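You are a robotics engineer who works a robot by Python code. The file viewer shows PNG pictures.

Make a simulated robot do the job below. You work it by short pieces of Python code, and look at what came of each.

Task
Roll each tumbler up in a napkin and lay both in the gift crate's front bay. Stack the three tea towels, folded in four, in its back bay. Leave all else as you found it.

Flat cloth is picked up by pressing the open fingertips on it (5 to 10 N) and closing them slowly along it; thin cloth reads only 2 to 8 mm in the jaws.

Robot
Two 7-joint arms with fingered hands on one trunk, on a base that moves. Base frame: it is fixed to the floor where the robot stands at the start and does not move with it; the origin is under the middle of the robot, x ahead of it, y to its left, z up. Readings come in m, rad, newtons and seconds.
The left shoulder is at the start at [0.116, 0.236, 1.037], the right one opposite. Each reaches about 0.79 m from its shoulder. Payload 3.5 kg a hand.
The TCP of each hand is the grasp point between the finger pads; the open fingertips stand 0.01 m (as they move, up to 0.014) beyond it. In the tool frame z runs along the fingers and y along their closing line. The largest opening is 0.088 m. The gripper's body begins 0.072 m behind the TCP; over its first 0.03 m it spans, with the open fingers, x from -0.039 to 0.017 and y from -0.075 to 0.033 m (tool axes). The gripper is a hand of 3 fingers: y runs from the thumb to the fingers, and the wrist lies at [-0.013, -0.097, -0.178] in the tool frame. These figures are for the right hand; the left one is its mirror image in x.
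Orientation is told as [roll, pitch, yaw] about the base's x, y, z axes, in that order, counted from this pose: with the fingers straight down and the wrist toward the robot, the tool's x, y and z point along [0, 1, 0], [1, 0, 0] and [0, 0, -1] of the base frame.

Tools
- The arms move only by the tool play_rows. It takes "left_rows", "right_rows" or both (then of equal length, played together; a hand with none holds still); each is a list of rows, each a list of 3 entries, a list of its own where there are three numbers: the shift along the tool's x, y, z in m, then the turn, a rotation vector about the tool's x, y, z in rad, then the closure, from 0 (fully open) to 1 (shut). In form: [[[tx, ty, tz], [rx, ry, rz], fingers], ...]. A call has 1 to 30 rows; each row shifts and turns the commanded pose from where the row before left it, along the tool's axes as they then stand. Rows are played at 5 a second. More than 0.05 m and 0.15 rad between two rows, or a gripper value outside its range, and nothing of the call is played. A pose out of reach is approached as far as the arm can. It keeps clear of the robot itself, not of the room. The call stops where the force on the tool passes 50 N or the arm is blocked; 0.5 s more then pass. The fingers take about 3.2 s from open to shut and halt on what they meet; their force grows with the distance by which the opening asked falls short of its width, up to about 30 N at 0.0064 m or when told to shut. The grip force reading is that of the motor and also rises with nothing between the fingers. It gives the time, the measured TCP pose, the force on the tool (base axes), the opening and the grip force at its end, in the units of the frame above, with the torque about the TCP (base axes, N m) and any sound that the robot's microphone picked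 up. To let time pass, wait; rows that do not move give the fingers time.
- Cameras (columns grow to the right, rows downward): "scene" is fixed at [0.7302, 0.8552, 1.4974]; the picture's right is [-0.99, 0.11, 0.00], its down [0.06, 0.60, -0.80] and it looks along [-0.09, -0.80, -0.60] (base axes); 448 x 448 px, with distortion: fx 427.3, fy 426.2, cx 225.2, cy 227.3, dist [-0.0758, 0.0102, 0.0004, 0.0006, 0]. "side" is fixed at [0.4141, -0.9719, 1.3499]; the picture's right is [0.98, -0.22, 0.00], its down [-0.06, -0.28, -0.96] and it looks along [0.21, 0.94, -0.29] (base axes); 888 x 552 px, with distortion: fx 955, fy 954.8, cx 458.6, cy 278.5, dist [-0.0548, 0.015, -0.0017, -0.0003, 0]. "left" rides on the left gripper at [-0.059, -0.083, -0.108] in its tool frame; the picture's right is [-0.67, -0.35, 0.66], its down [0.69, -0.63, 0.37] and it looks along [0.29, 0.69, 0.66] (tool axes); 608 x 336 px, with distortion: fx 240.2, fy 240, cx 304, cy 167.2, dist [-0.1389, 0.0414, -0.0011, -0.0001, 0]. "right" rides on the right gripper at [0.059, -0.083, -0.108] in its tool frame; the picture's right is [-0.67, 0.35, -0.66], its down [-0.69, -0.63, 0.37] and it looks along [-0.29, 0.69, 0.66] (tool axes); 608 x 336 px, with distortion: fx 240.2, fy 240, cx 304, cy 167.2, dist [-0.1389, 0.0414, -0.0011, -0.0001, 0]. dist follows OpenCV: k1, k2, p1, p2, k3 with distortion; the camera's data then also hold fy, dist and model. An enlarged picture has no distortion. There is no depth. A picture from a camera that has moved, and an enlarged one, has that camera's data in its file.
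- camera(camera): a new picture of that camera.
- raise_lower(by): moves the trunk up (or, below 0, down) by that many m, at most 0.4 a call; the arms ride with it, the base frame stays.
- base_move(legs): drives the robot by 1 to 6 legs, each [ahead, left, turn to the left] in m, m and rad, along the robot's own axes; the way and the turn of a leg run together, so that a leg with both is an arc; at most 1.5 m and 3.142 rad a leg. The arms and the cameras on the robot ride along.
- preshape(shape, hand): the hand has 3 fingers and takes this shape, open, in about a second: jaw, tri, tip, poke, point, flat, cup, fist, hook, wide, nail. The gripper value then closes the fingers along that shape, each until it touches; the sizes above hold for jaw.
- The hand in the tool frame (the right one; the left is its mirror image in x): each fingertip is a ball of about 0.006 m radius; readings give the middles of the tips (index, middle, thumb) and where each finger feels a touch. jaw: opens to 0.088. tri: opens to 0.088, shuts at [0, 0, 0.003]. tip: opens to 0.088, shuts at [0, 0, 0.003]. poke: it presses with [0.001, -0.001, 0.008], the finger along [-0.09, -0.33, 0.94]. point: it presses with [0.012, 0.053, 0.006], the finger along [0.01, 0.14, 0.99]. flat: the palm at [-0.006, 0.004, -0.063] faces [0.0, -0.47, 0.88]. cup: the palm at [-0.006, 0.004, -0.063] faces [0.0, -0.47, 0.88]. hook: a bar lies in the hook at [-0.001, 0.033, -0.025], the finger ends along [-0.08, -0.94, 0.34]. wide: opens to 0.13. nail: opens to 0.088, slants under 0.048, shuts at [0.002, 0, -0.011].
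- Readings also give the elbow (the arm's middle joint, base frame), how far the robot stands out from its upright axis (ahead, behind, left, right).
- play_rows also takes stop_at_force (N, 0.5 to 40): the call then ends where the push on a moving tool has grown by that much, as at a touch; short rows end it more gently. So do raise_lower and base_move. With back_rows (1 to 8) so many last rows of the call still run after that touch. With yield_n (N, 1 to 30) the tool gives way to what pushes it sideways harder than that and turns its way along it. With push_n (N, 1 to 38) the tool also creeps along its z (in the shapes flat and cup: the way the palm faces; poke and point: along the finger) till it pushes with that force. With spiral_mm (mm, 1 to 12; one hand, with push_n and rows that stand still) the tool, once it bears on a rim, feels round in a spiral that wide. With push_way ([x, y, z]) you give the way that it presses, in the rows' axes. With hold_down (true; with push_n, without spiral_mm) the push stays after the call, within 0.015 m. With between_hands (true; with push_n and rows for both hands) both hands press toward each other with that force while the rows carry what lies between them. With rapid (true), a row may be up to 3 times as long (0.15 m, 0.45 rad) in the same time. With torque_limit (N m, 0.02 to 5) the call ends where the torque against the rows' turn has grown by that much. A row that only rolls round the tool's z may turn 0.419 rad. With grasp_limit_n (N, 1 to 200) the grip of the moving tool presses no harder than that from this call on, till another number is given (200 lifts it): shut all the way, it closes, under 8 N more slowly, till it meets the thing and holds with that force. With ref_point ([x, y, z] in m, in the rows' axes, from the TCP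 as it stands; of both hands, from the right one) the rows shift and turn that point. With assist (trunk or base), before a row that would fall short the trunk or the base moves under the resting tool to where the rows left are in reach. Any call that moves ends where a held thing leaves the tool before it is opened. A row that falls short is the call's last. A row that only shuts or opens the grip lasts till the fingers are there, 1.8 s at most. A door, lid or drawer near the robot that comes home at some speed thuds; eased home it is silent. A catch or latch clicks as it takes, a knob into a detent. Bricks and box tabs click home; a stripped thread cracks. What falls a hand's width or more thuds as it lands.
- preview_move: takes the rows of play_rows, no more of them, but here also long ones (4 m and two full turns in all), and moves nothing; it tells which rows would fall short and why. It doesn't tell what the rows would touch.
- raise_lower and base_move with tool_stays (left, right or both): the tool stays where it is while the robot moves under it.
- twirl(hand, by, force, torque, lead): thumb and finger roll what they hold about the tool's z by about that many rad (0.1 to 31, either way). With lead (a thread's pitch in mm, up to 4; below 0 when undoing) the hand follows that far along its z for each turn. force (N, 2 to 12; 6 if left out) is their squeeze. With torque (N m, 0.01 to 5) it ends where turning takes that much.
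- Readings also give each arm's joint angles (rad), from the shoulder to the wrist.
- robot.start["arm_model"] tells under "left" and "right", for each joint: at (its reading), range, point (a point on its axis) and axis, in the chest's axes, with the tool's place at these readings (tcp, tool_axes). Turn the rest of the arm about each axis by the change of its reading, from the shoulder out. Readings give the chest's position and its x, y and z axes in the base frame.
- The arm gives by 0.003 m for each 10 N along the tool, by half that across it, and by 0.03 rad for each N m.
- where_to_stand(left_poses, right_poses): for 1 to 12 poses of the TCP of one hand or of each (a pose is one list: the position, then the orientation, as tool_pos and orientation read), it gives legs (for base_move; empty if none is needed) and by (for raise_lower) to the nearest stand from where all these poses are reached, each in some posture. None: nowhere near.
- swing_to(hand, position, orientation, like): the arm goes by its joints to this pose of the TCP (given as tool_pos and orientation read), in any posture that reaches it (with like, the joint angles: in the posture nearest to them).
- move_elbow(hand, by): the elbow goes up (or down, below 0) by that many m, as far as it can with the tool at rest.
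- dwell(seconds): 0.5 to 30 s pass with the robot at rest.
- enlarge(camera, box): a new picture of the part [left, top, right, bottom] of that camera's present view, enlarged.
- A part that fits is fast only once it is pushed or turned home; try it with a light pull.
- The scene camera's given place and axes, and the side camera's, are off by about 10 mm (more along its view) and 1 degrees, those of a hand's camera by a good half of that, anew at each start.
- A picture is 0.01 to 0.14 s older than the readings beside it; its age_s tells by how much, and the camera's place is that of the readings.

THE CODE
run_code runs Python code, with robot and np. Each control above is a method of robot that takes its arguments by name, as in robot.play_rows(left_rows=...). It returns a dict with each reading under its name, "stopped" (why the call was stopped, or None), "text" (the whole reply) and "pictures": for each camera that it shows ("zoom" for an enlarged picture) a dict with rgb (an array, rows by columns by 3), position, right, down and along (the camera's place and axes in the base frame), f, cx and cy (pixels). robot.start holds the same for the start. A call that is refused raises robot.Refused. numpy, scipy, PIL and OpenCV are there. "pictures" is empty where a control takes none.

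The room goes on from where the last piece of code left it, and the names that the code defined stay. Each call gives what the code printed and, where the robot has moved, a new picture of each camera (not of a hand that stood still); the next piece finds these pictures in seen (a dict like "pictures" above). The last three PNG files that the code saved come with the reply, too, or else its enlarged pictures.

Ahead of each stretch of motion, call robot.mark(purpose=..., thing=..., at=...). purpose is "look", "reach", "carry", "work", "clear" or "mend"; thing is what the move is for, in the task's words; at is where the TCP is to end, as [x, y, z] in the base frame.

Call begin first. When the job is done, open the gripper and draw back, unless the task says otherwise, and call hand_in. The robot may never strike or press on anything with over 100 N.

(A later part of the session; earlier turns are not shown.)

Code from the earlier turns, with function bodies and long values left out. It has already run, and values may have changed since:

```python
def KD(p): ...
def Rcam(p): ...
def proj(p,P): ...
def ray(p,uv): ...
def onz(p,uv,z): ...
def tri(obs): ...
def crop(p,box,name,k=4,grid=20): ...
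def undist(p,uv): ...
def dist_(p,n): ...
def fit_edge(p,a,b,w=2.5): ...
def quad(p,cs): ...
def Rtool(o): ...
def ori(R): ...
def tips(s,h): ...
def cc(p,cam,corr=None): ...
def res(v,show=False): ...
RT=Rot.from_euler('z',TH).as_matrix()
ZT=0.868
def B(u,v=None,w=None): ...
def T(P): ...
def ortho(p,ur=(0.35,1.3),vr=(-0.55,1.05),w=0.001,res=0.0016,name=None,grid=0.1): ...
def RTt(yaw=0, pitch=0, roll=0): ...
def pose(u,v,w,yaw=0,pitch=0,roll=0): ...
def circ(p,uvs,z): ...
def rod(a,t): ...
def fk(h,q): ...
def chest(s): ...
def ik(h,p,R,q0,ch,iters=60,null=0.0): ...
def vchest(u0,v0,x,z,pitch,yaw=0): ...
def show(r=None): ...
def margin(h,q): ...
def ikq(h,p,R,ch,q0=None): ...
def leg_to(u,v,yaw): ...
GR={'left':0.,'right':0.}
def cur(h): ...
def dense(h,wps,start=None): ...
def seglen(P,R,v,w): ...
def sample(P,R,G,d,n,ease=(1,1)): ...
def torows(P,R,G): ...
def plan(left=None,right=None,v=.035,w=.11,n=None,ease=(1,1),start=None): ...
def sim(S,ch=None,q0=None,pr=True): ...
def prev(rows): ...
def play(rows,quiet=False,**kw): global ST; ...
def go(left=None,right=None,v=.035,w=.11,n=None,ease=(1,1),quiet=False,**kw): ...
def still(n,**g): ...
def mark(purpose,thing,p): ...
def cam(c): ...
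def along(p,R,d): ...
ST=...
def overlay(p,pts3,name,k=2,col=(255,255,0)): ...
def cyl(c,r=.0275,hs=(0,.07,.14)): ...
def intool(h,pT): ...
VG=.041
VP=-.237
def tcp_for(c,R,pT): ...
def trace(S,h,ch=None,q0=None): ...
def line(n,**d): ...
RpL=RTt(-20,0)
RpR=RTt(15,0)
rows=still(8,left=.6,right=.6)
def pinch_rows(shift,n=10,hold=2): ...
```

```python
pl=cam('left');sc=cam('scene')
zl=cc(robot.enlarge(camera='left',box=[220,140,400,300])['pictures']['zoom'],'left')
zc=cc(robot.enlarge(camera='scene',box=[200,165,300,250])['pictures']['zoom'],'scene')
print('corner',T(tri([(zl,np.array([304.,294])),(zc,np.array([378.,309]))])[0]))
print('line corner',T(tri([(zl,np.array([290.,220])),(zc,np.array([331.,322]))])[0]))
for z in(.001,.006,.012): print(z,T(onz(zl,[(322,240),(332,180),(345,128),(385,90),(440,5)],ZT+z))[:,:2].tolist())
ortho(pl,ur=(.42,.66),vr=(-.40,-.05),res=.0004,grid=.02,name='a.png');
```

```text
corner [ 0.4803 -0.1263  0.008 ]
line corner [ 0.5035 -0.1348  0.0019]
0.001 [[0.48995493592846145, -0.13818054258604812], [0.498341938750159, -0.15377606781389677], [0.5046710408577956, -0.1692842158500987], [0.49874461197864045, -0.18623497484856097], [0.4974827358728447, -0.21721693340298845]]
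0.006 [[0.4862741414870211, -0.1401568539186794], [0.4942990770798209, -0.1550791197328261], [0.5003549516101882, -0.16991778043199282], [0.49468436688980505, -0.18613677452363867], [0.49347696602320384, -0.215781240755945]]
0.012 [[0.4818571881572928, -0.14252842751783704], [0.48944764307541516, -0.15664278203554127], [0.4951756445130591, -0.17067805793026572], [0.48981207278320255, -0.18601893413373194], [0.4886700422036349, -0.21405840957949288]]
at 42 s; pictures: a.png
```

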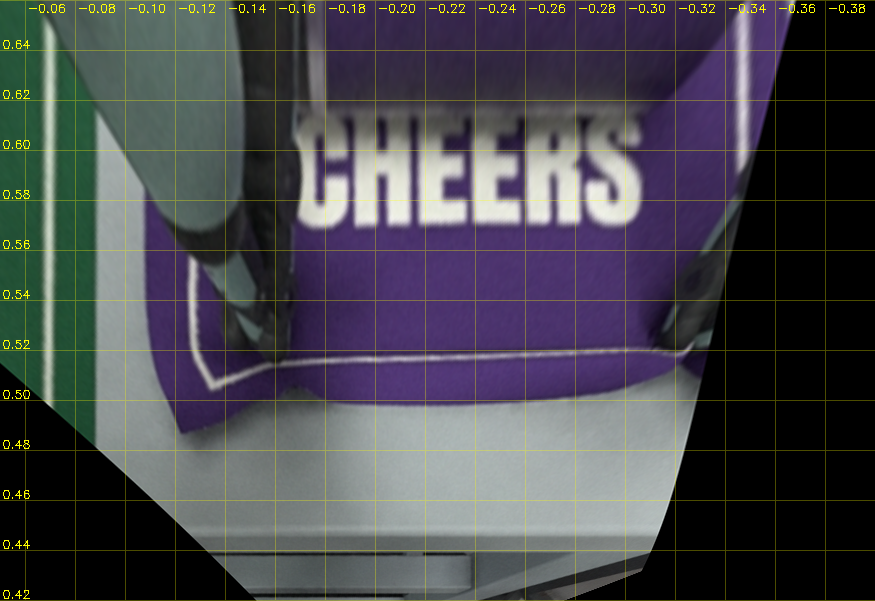

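```python
mark('mend','purple napkin',[.52,-.155,.018])
GR['left']=1.
go(left=[([.517,-.156,.02],RpL,.9),([.52,-.156,.019],RpL,.55)],n=7);
pl=cc(seen['left'],'left') if False else cam('left')
ortho(pl,ur=(.42,.66),vr=(-.40,-.05),res=.0004,grid=.02,name='a.png');
print(T(tips(ST,'left')))
```

```text
t 44.6 stopped: None
left T [ 0.5194 -0.1555  0.0168] z [ 0.  0. -1.] y [ 0.94 -0.34  0.  ] F [-1.8 -0.3  0.3] w 0.0383 ff 0.0 q [ 1.36  0.11 -1.46  1.64  1.08 -1.7   2.07] elb [0.47 0.17 0.24]
right T [ 0.5181 -0.3194  0.0092] z [ 0.04  0.01 -1.  ] y [0.96 0.26 0.04] F [ 0.7 -0.6  3.2] w 0.002 ff 30.0 q [-0.06  1.19 -0.22  2.25  1.   -1.08  0.83] elb [ 0.18 -0.52  0.21]
base [0.1388 0.0015] 0.4 chest [ 0.1374 -0.0023  0.3323] pitch 5.0 [-0.276, 0.179]
left joints allow a turn about the tool's z of : [2.443, -0.873]
[[ 0.5412 -0.1694  0.0142]
 [ 0.5469 -0.1558  0.0134]
 [ 0.4948 -0.1466  0.0144]]
at 45 s; pictures: scene, left, side, a.png
```

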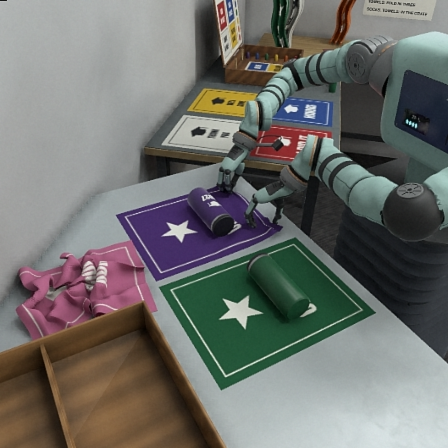

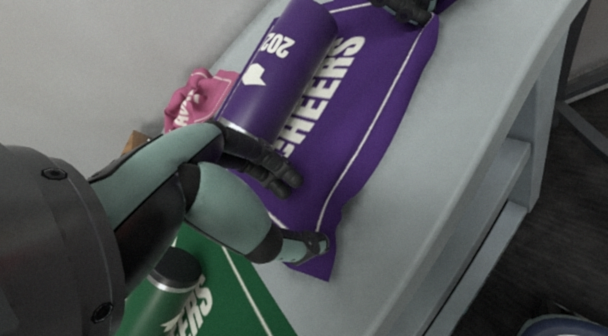

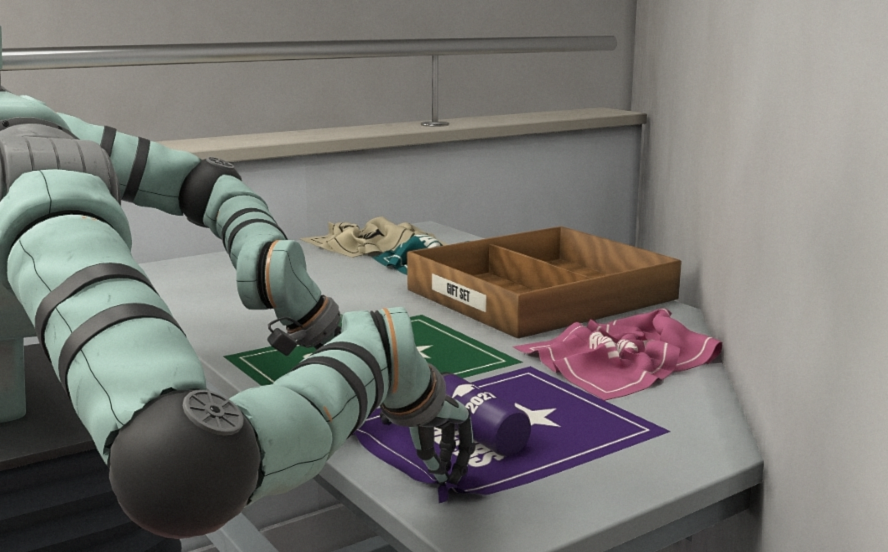

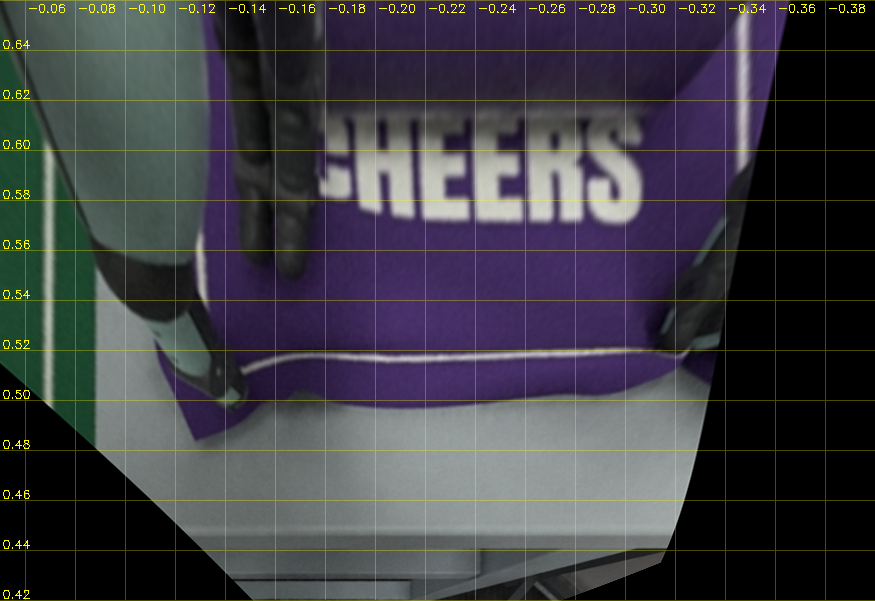

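```python
mark('mend','purple napkin',[.528,-.158,.009])
rows,S=plan(left=[([.527,-.157,.0105],RpL,.55)],n=2,ease=(0,0))
rows['left']+=still(5,left=.55)['left']
play(rows,push_n=8);print(T(tips(ST,'left')),ST.get('left_touch'))
play(pinch_rows({'left':.004},n=11),push_n=8);print(T(tips(ST,'left')),ST['left_fingertips'])
robot.enlarge(camera='left',box=[220,140,400,300]);
robot.enlarge(camera='scene',box=[200,165,300,250]);
```

```text
t 46.5 stopped: None
left T [ 0.5278 -0.1575  0.0104] z [ 0.   -0.01 -1.  ] y [ 0.94 -0.34  0.  ] F [-5.  -0.9  7.2] w 0.0397 ff 0.1 q [ 1.35  0.11 -1.47  1.6   1.05 -1.65  2.03] elb [0.47 0.17 0.24]
right T [ 0.5177 -0.3192  0.0092] z [ 0.04  0.01 -1.  ] y [0.96 0.26 0.04] F [ 0.8 -0.1  2.6] w 0.002 ff 30.6 q [-0.05  1.19 -0.22  2.24  1.   -1.08  0.83] elb [ 0.18 -0.52  0.21]
base [0.1388 0.0015] 0.4 chest [ 0.1366 -0.0019  0.3323] pitch 5.0 [-0.276, 0.179]
left_mean force : [-4.73, -2.27, 8.05]
right_mean force : [0.83, 0.16, 2.71]
left joints allow a turn about the tool's z of : [1.047, -0.873]
[[ 0.5507 -0.172   0.0073]
 [ 0.5545 -0.1574  0.0071]
 [ 0.5032 -0.1486  0.008 ]] None
t 51.3 stopped: None
left T [ 0.5314 -0.1583  0.0092] z [-0.   -0.01 -1.  ] y [ 0.94 -0.34  0.  ] F [-2.5  1.   9.6] w 0.0049 ff 29.2 q [ 1.35  0.1  -1.46  1.58  1.05 -1.63  2.01] elb [0.47 0.17 0.24]
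right T [ 0.5179 -0.3191  0.0093] z [ 0.04  0.01 -1.  ] y [0.96 0.26 0.04] F [ 1.1 -0.2  2.4] w 0.002 ff 29.5 q [-0.05  1.19 -0.23  2.24  1.   -1.08  0.83] elb [ 0.18 -0.52  0.21]
base [0.1388 0.0015] 0.4 chest [ 0.1366 -0.0017  0.3323] pitch 5.0 [-0.276, 0.179]
left_mean force : [-2.86, -0.9, 9.14]
right_mean force : [1.19, 0.24, 2.49]
left joints allow a turn about the tool's z of : [1.047, -0.873]
[[ 0.5375 -0.1659  0.0074]
 [ 0.5386 -0.1502  0.0091]
 [ 0.5291 -0.1576  0.0095]] [[-0.005, 0.0083, 0.0019], [0.0101, 0.004, 0.0], [-0.0001, -0.0024, -0.0003]]
at 52 s; pictures: scene, left, side, 063_zoom.png, 064_zoom.png
```

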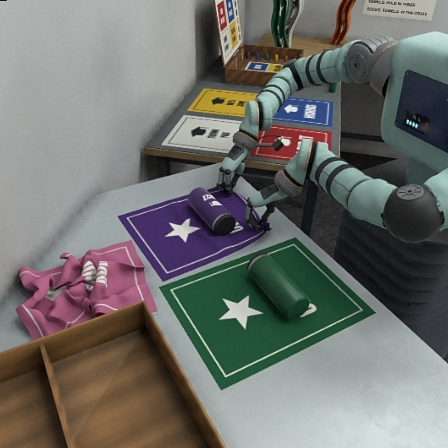

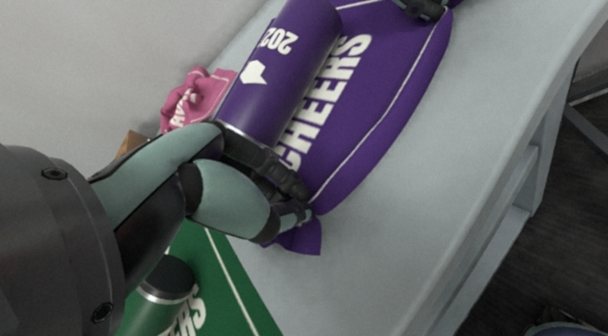

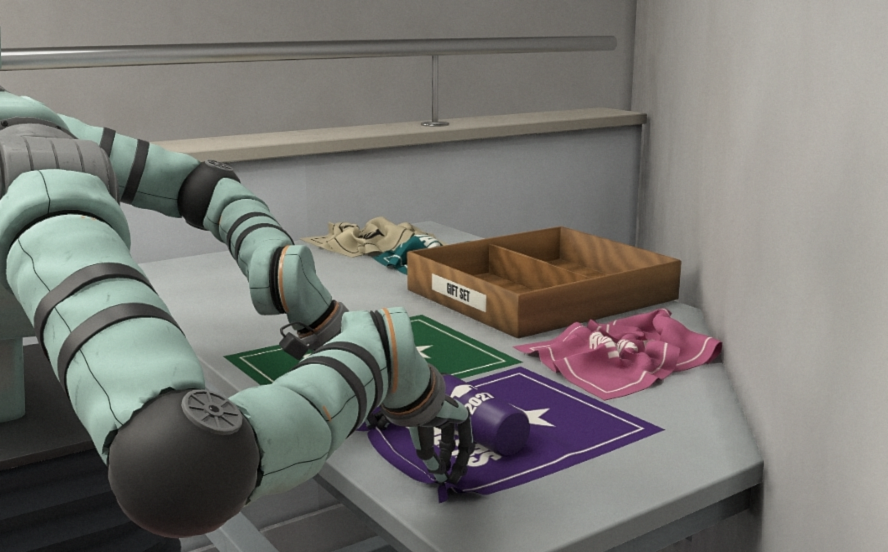

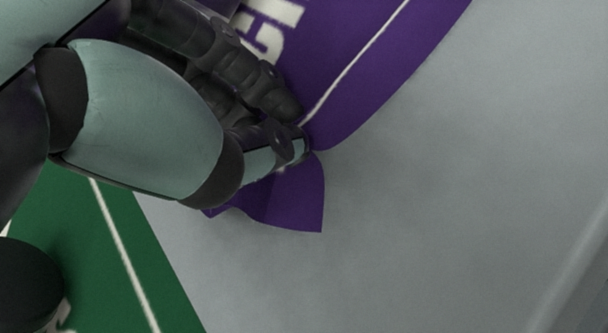

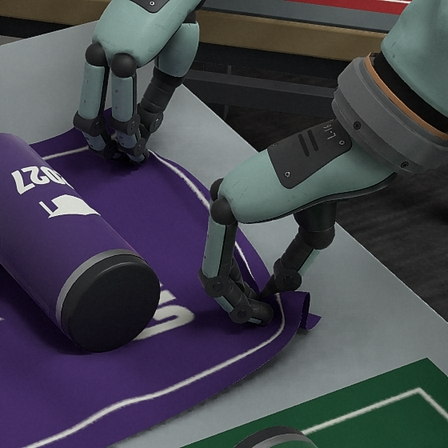

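```python
sc=cam('scene');sd=cam('side')
zc=cc(robot.enlarge(camera='scene',box=[160,160,300,260])['pictures']['zoom'],'scene')
zd=cc(robot.enlarge(camera='side',box=[420,360,600,500])['pictures']['zoom'],'side')
ortho(sc,ur=(.42,.86),vr=(-.45,.2),res=.0008,grid=.05,name='a.png');
overlay(zc,[[.6,-.2,0]],'b.png');overlay(zd,[[.6,-.2,0]],'c.png',k=1)
```

```text
at 52 s; pictures: a.png, b.png, c.png
```

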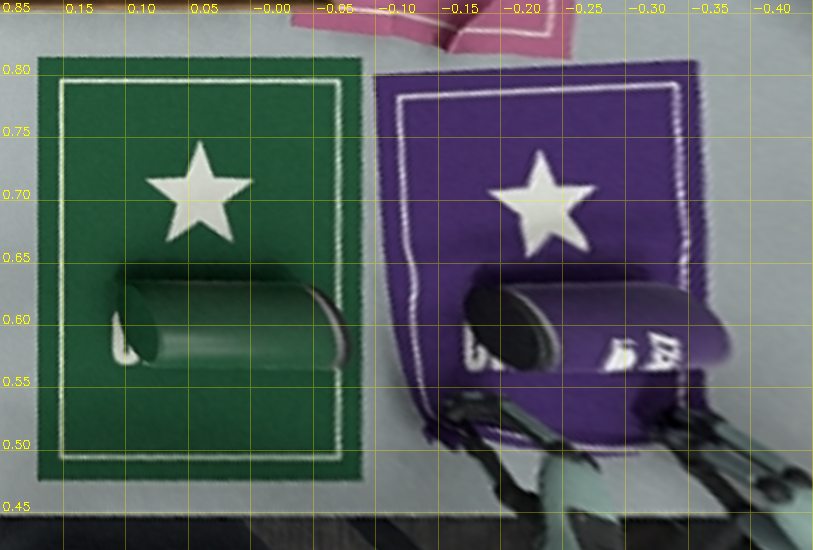

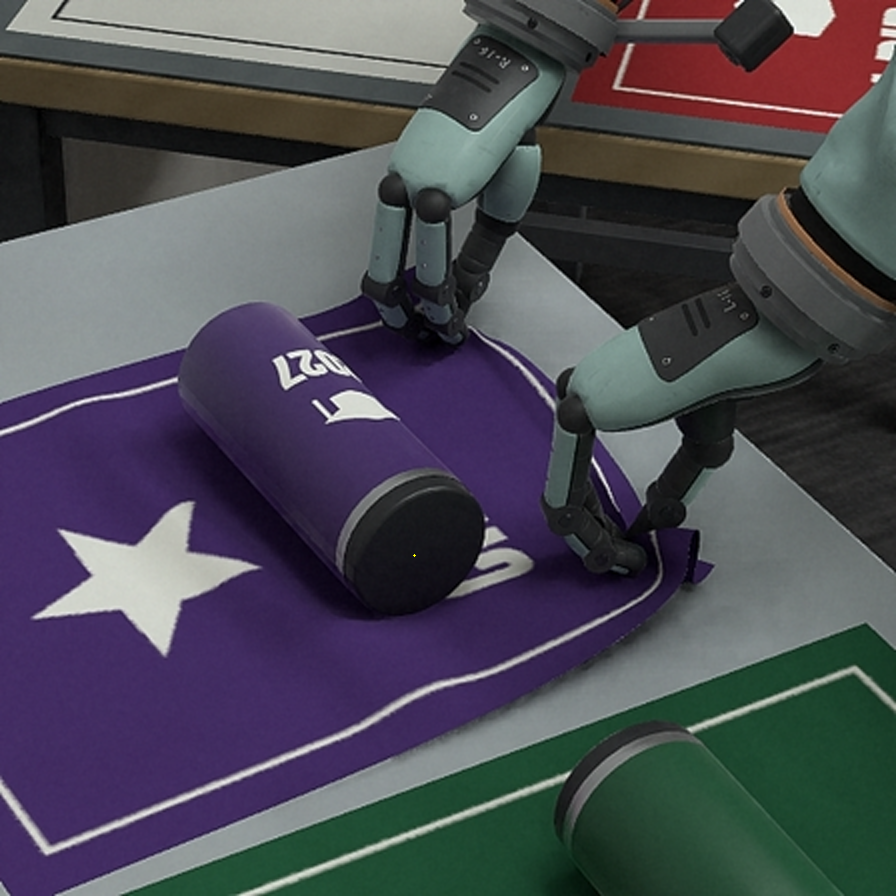

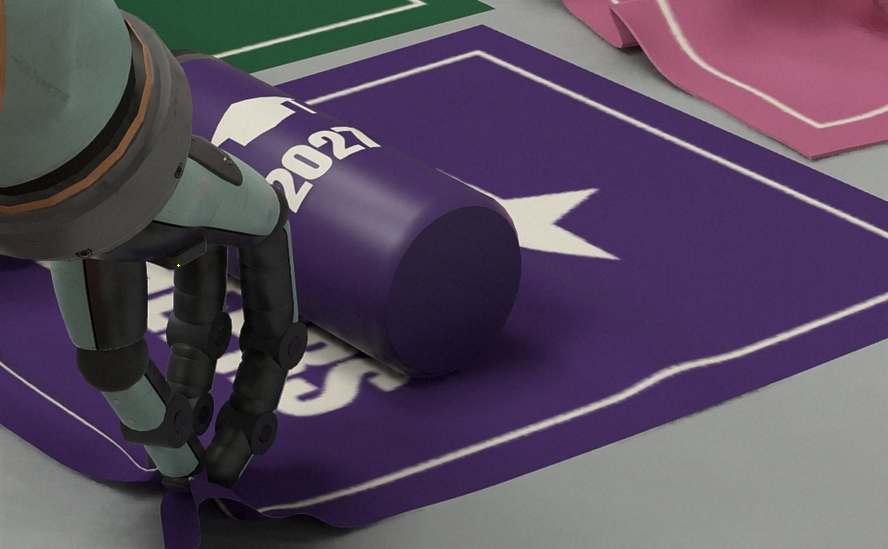

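```python
mark('work','purple napkin over the tumbler',[.682,-.32,.066])
vL=-.156;vR=-.320
L=[([.538,-.158,.035],RpL),([.562,vL,.064],RTt(-20,-3)),([.60,vL,.079],RTt(-20,-7)),([.645,vL,.078],RTt(-20,-11)),([.680,vL,.064],RTt(-20,-14))]
Rr=[([.527,-.319,.038],RpR),([.555,vR,.068],RTt(15,-3)),([.60,vR,.083],RTt(15,-7)),([.648,vR,.08],RTt(15,-11)),([.688,vR,.064],RTt(15,-14))]
GR['left']=GR['right']=1.
rows,S=plan(left=L,right=Rr,v=.013);sim(S);prev(rows)
play(rows);
robot.enlarge(camera='scene',box=[140,150,280,270]);
robot.enlarge(camera='side',box=[420,330,640,500]);
```

```text
left n 18 err 0.000 margin 0.33 low elbow [0.47 0.17 0.23] low wrist 0.190 q [ 1.56 -0.08 -1.19  0.67  1.48 -1.4   1.13]
right n 18 err 0.000 margin 0.26 low elbow [ 0.18 -0.52  0.21] low wrist 0.186 q [ 0.84  1.01 -0.61  1.5   1.58 -1.56  0.69]
preview: every row is in reach
left fingertips at the last pose, as now bent (base frame): [[0.695, 0.116, 0.926], [0.69, 0.129, 0.929], [0.685, 0.119, 0.93]]
right fingertips at the last pose, as now bent (base frame): [[0.756, -0.022, 0.929], [0.768, -0.03, 0.927], [0.76, -0.027, 0.932]]
t 56.3 stopped: None
left T [ 0.6814 -0.1563  0.0616] z [-0.23  0.09 -0.97] y [ 0.91 -0.32 -0.25] F [-2.4 -0.8  1.6] w 0.0032 ff 29.9 q [ 1.59 -0.08 -1.27  0.66  1.54 -1.38  1.15] elb [0.46 0.1  0.3 ]
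right T [ 0.6885 -0.3201  0.0627] z [-0.24 -0.07 -0.97] y [ 0.94  0.25 -0.25] F [ 0.4 -0.1 -0.2] w 0.0017 ff 30.0 q [ 0.82  1.   -0.58  1.52  1.57 -1.58  0.7 ] elb [ 0.38 -0.45  0.23]
base [0.1388 0.0015] 0.4 chest [ 0.1396 -0.0024  0.3316] pitch 5.1 [-0.276, 0.179]
left joints allow a turn about the tool's z of : [0.698, -0.175]
right joints allow a turn about the tool's z of : [1.745, -1.396]
at 57 s; pictures: scene, right, left, side, 072_zoom.png, 073_zoom.png
```

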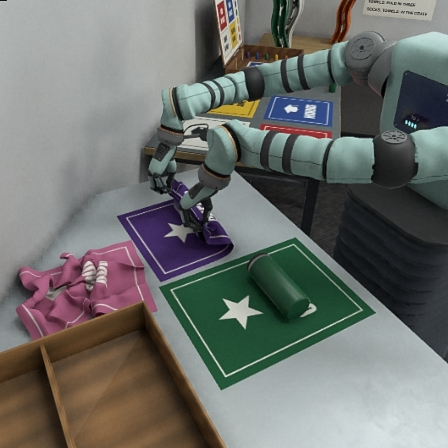

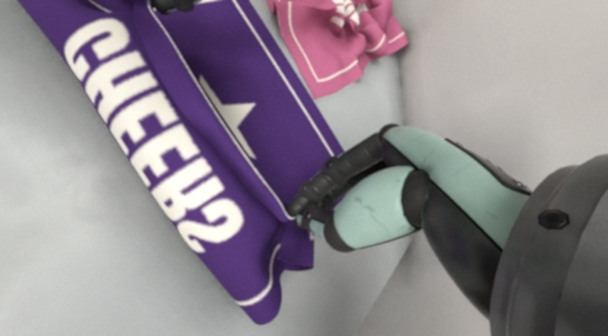

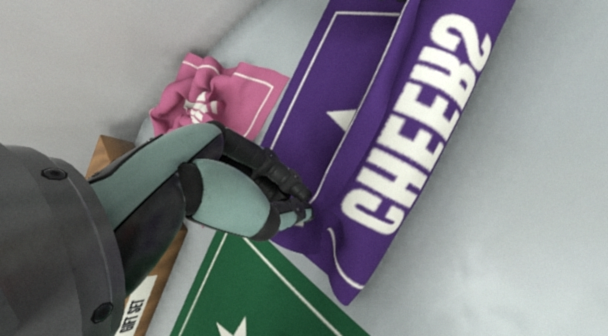

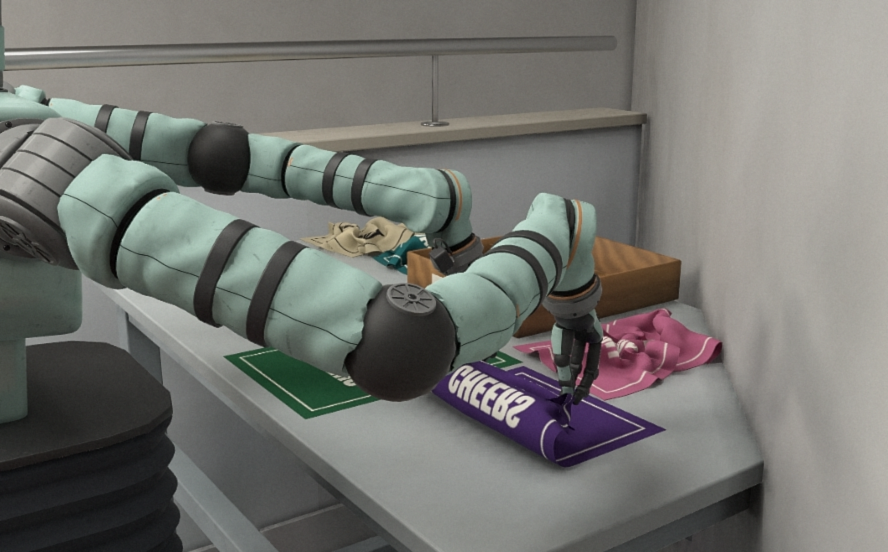

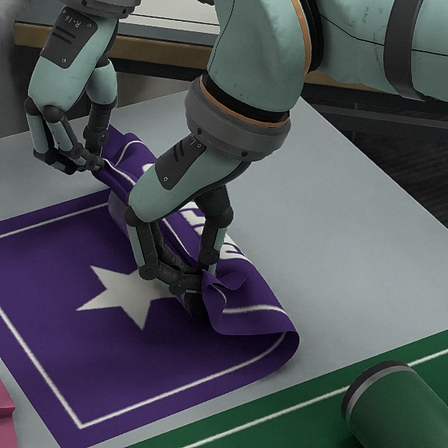

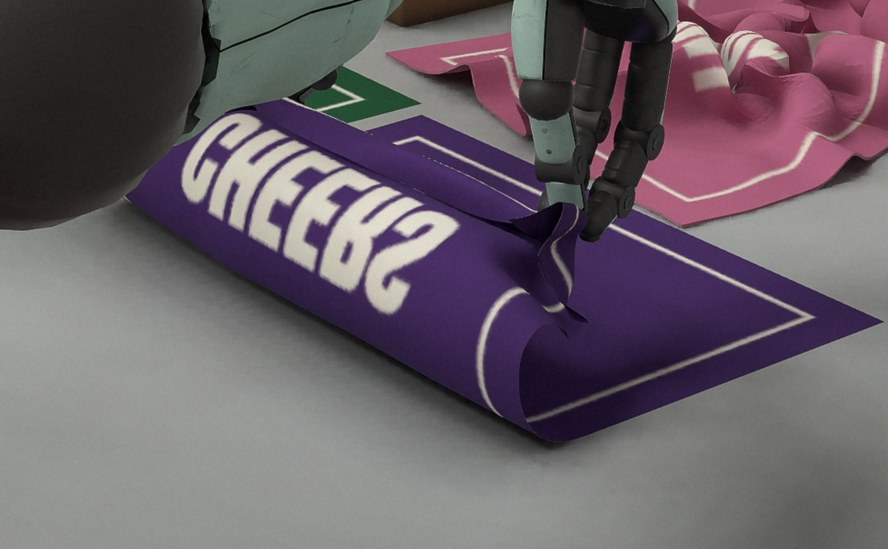

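```python
def hcyl(u,v0,v1,r=.029,w=None,u1=None,n=3):
    a=np.linspace(0,2*np.pi,40); w=r if w is None else w; u1=u if u1 is None else u1
    return np.concatenate([np.c_[uu+r*np.cos(a),np.full(40,v),w+r*np.sin(a)] for uu,v in zip(np.linspace(u,u1,n),np.linspace(v0,v1,n))])
def axis_from_sil(p,uvs,r=.029,w=.029,side=-1):
    # u of a v-parallel cylinder whose silhouette passes through these pixels
    o=T(p['position']);out=[]
    for d in ray(p,uvs)@RT:
        d2=np.array([d[0],d[2]]);L=np.linalg.norm(d2);d2/=L; n=np.array([-d2[1],d2[0]]); n*=np.sign(n[0])*side
        u=o[0]+(-r-n[1]*(w-o[2]))/n[0]; t=((u-o[0])*d2[0]+(w-o[2])*d2[1])/L
        out.append([u,o[1]+t*d[1]])
    return np.array(out)
sd=cam('side');sc=cam('scene');pl=cam('left');pr_=cam('right')
print(axis_from_sil(pr_,[(60,60),(120,140),(180,222)]),axis_from_sil(pl,[(490,50),(445,135),(395,225)]))
overlay(pr_,hcyl(.645,-.307,-.167),'a.png');overlay(pl,hcyl(.645,-.307,-.167),'b.png')
```

```text
[[ 0.6587 -0.1667]
 [ 0.6619 -0.2227]
 [ 0.6643 -0.2842]] [[ 0.6598 -0.3059]
 [ 0.661  -0.2423]
 [ 0.6614 -0.1745]]
at 57 s; pictures: a.png, b.png
```

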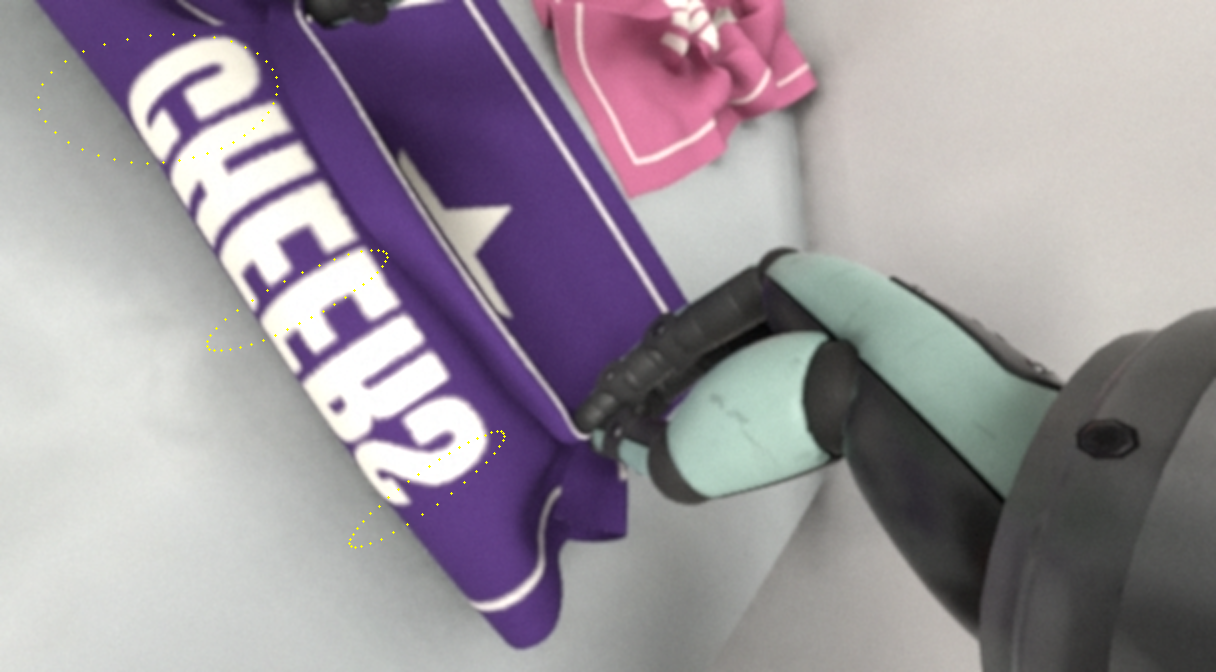

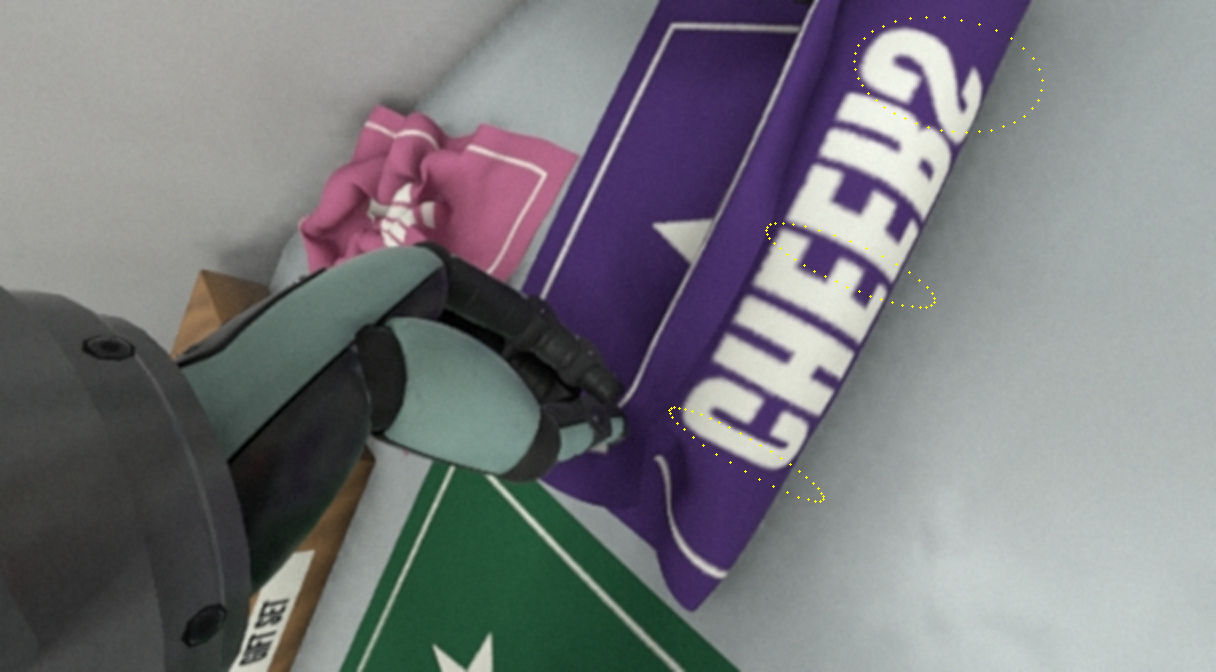

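```python
L=[([.703,vL,.058],RTt(-23,-6,-7)),([.716,vL,.047],RTt(-25,0,-12))]
Rr=[([.708,vR,.058],RTt(15,-10)),([.720,vR,.046],RTt(15,-6))]
rows,S=plan(left=L,right=Rr,v=.01);sim(S);prev(rows)
mark('work','purple napkin over the tumbler',[.72,vR,.046])
play(rows,quiet=True)
L=[([.726,vL-.004,.047],RTt(-25,2,-13),.72),([.745,vL-.004,.056],RTt(-25,10,-15),.72),([.745,vL,.09],RTt(-25,12,-15),.72)]
Rr=[([.731,vR+.003,.046],RTt(15,-4),.72),([.75,vR+.003,.056],RTt(14,3),.72),([.75,vR+.01,.09],RTt(10,10),.72)]
rows,S=plan(left=L,right=Rr,v=.012);sim(S);prev(rows)
rows={h:[[[0,0,0],[0,0,0],.9]]+[r[:2]+[min(r[2],.9)] for r in x] for h,x in rows.items()}
mark('clear','purple napkin',[.75,vR,.09])
play(rows);
robot.enlarge(camera='scene',box=[120,150,260,290]);
robot.enlarge(camera='side',box=[440,330,660,500]);
```

```text
left n 6 err 0.000 margin 0.33 low elbow [0.48 0.16 0.27] low wrist 0.221 q [ 1.44  0.11 -1.26  0.89  1.29 -0.95  1.06]
right n 6 err 0.000 margin 1.00 low elbow [ 0.38 -0.45  0.21] low wrist 0.236 q [ 0.79  0.95 -0.55  1.45  1.42 -1.37  0.57]
preview: every row is in reach
left fingertips at the last pose, as now bent (base frame): [[0.727, 0.128, 0.913], [0.723, 0.142, 0.912], [0.717, 0.133, 0.914]]
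right fingertips at the last pose, as now bent (base frame): [[0.786, -0.01, 0.912], [0.797, -0.016, 0.911], [0.788, -0.017, 0.916]]
left n 8 err 0.000 margin 0.50 low elbow [0.48 0.17 0.26] low wrist 0.208 q [ 1.45  0.21 -1.28  1.01  1.09 -0.76  1.16]
right n 8 err 0.000 margin 0.93 low elbow [ 0.36 -0.45  0.2 ] low wrist 0.231 q [ 0.72  0.95 -0.45  1.58  1.16 -1.17  0.68]
preview: every row is in reach
left fingertips at the last pose, as now bent (base frame): [[0.756, 0.139, 0.958], [0.751, 0.153, 0.956], [0.745, 0.144, 0.957]]
right fingertips at the last pose, as now bent (base frame): [[0.811, 0.011, 0.956], [0.822, 0.005, 0.956], [0.812, 0.004, 0.959]]
t 61.9 stopped: None
left T [ 0.7455 -0.1558  0.0902] z [ 0.07 -0.32 -0.94] y [ 0.89 -0.41  0.21] F [-2.8  0.3 -1.3] w 0.0226 ff 0.1 q [ 1.47  0.2  -1.31  0.99  1.1  -0.74  1.16] elb [0.49 0.19 0.28]
right T [ 0.7505 -0.3098  0.0902] z [ 0.17  0.03 -0.99] y [0.97 0.17 0.17] F [-0.7 -1.1  0.4] w 0.0238 ff 0.1 q [ 0.72  0.94 -0.44  1.58  1.15 -1.18  0.69] elb [ 0.36 -0.45  0.2 ]
base [0.1388 0.0015] 0.4 chest [ 0.1396 -0.002   0.3317] pitch 5.1 [-0.276, 0.179]
left joints allow a turn about the tool's z of : [0.175, -0.873]
right joints allow a turn about the tool's z of : [2.269, -1.571]
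at 62 s; pictures: scene, right, left, side, 083_zoom.png, 084_zoom.png
```

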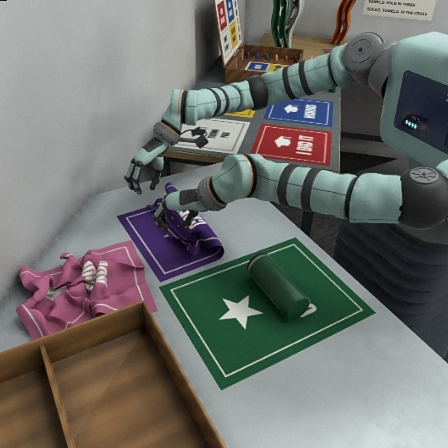

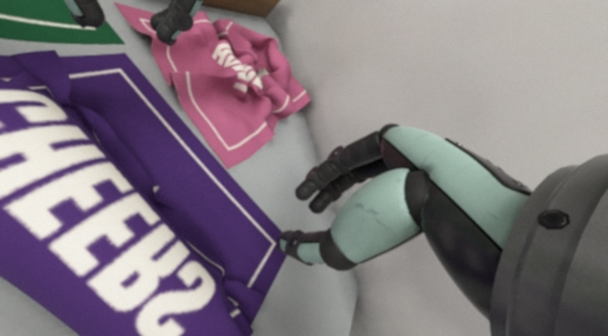

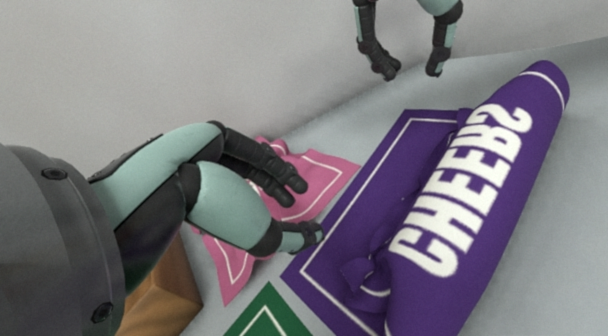

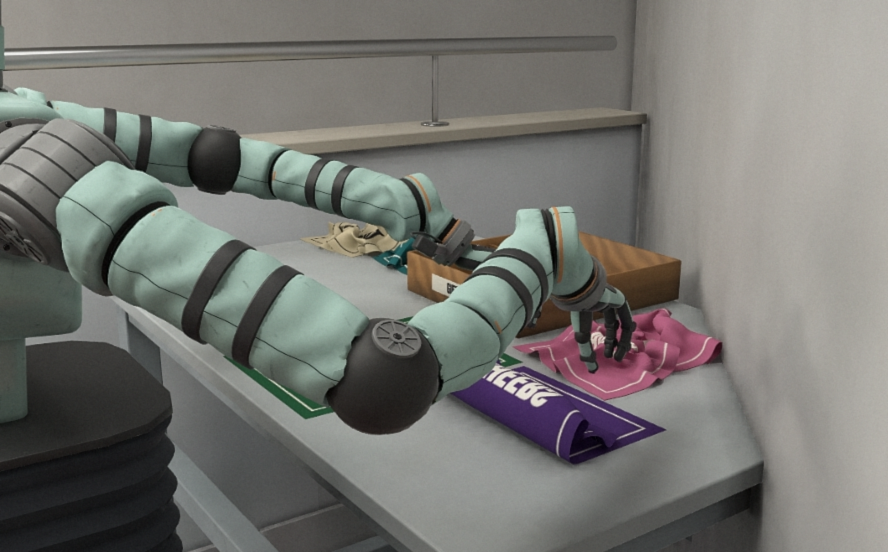

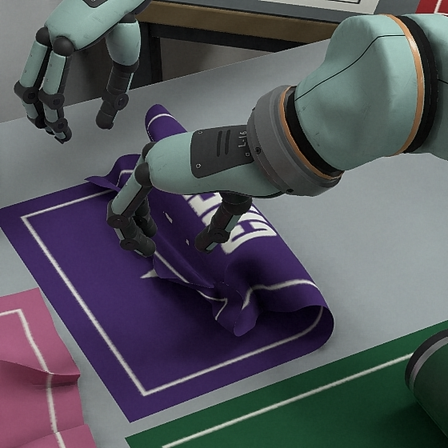

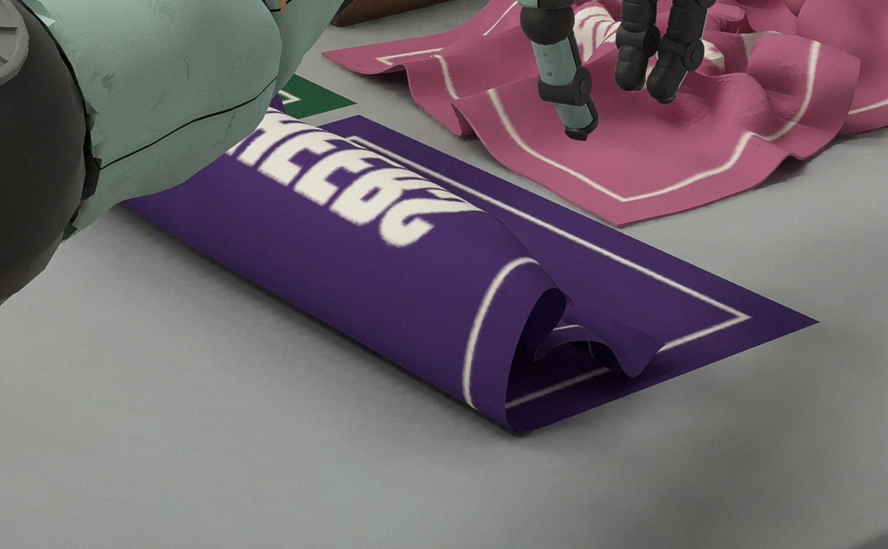

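```python
mark('reach','purple napkin roll',[.75,-.31,.09])
ST=robot.preshape(shape='flat',hand='right');GR['right']=0.;show();print(ST['right_fingertips'])
pl=cam('left');pr_=cam('right')
print(axis_from_sil(pl,[(545,140),(515,218),(475,310)]))
robot.enlarge(camera='side',box=[490,230,690,400]);
robot.enlarge(camera='scene',box=[100,100,220,220]);
```

```text
t 62.8 stopped: None
left T [ 0.7456 -0.1557  0.0902] z [ 0.07 -0.32 -0.94] y [ 0.89 -0.41  0.21] F [-2.9  0.4 -1.2] w 0.0226 ff 0.0 q [ 1.47  0.2  -1.31  0.99  1.1  -0.74  1.16] elb [0.49 0.19 0.28]
right T [ 0.7505 -0.3098  0.0902] z [ 0.17  0.03 -0.99] y [0.97 0.17 0.17] F [-0.6 -1.2  0.4] w 0.0806 ff 0.1 q [ 0.72  0.94 -0.45  1.58  1.15 -1.18  0.69] elb [ 0.36 -0.45  0.2 ]
base [0.1388 0.0015] 0.4 chest [ 0.1396 -0.002   0.3317] pitch 5.1 [-0.276, 0.179]
[[0.0091, 0.0772, -0.016], [-0.01, 0.0831, -0.0105], [0.0387, 0.0436, -0.0381]]
[[ 0.6845 -0.3053]
 [ 0.6821 -0.2338]
 [ 0.6798 -0.1699]]
at 63 s; pictures: scene, right, side, 089_zoom.png, 090_zoom.png
```

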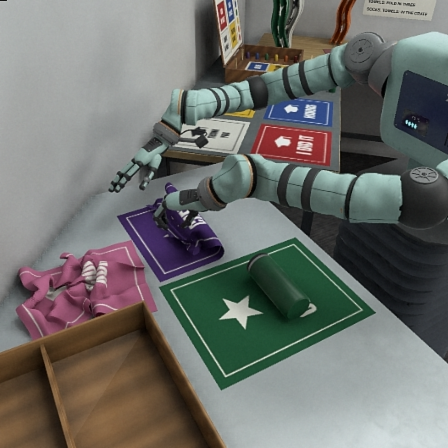

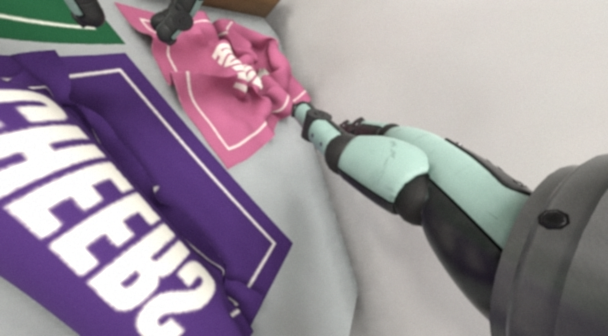

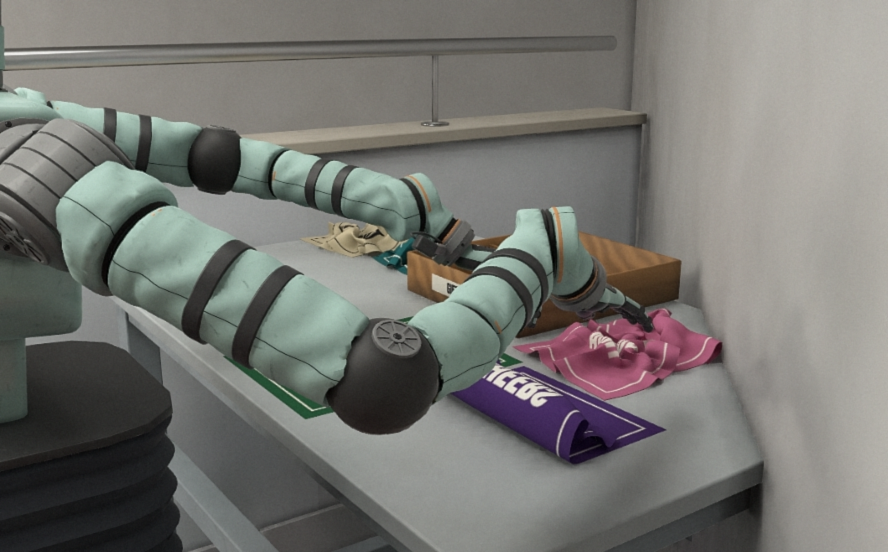

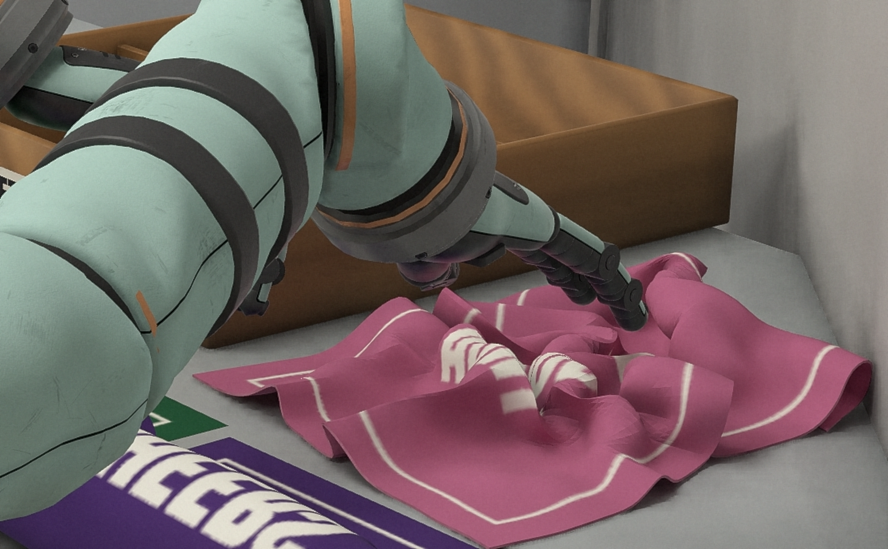

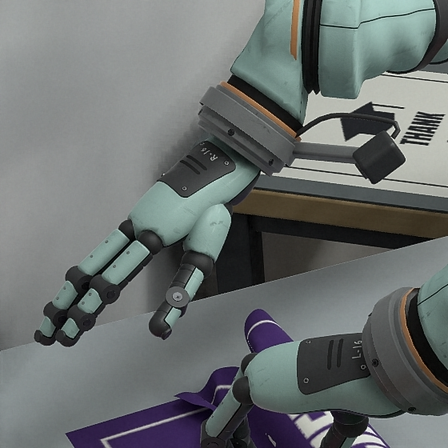

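```python
RfR=RTt(0,35)
L=[([.68,-.04,.115],RTt(-22,6,-8),.65),([.54,.11,.10],RpL,.58),([.508,VG+.085,.04],RpL,.55)]
Rr=[([.70,-.275,.085],RTt(5,22),0),([.64,-.243,.045],RTt(0,34),0),([.632,-.24,.0115],RfR,0)]
rows,S=plan(left=L,right=Rr,v=.03);sim(S);prev(rows)
mark('reach','purple napkin roll',[.632,-.24,.01])
play(rows,quiet=True)
play(still(6,right=0),push_n=5);print(T(tips(ST,'right')))
robot.enlarge(camera='side',box=[420,330,660,500]);
robot.enlarge(camera='scene',box=[120,150,260,290]);
```

```text
left n 16 err 0.000 margin 0.09 low elbow [0.39 0.45 0.27] low wrist 0.221 q [ 1.04  1.09 -1.34  2.42  0.92 -1.49  1.8 ]
right n 16 err 0.000 margin 0.38 low elbow [ 0.21 -0.41  0.08] low wrist 0.102 q [ 0.08  0.63 -0.41  2.06 -0.1  -0.92  1.2 ]
preview: every row is in reach
left fingertips at the last pose, as now bent (base frame): [[0.438, 0.309, 0.904], [0.437, 0.324, 0.904], [0.401, 0.313, 0.905]]
right fingertips at the last pose, as now bent (base frame): [[0.721, 0.053, 0.936], [0.737, 0.039, 0.935], [0.673, 0.065, 0.935]]
t 68.6 stopped: None
left T [0.5087 0.1261 0.0403] z [-0. -0. -1.] y [ 0.94 -0.35 -0.  ] F [-2.2  1.7  4.2] w 0.0394 ff 0.1 q [ 1.2   1.09 -1.52  2.41  0.88 -1.41  1.88] elb [0.41 0.45 0.3 ]
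right T [ 0.6326 -0.2399  0.0066] z [ 0.58  0.   -0.82] y [0.82 0.   0.58] F [-1.2 -1.6  0.9] w 0.0 ff 0.0 q [ 0.07  0.6  -0.39  2.03 -0.1  -0.88  1.16] elb [ 0.2  -0.4   0.07]
base [0.1388 0.0015] 0.4 chest [ 0.1374 -0.0002  0.3331] pitch 5.0 [-0.276, 0.179]
left_mean force : [-2.66, 0.83, 4.22]
right_mean force : [-1.16, -1.61, 0.87]
right joints allow a turn about the tool's z of : [1.047, -5.061]
[[ 0.6865 -0.2295  0.0701]
 [ 0.696  -0.2499  0.0713]
 [ 0.6479 -0.2065  0.0664]]
at 69 s; pictures: scene, right, left, side, 095_zoom.png, 096_zoom.png
```

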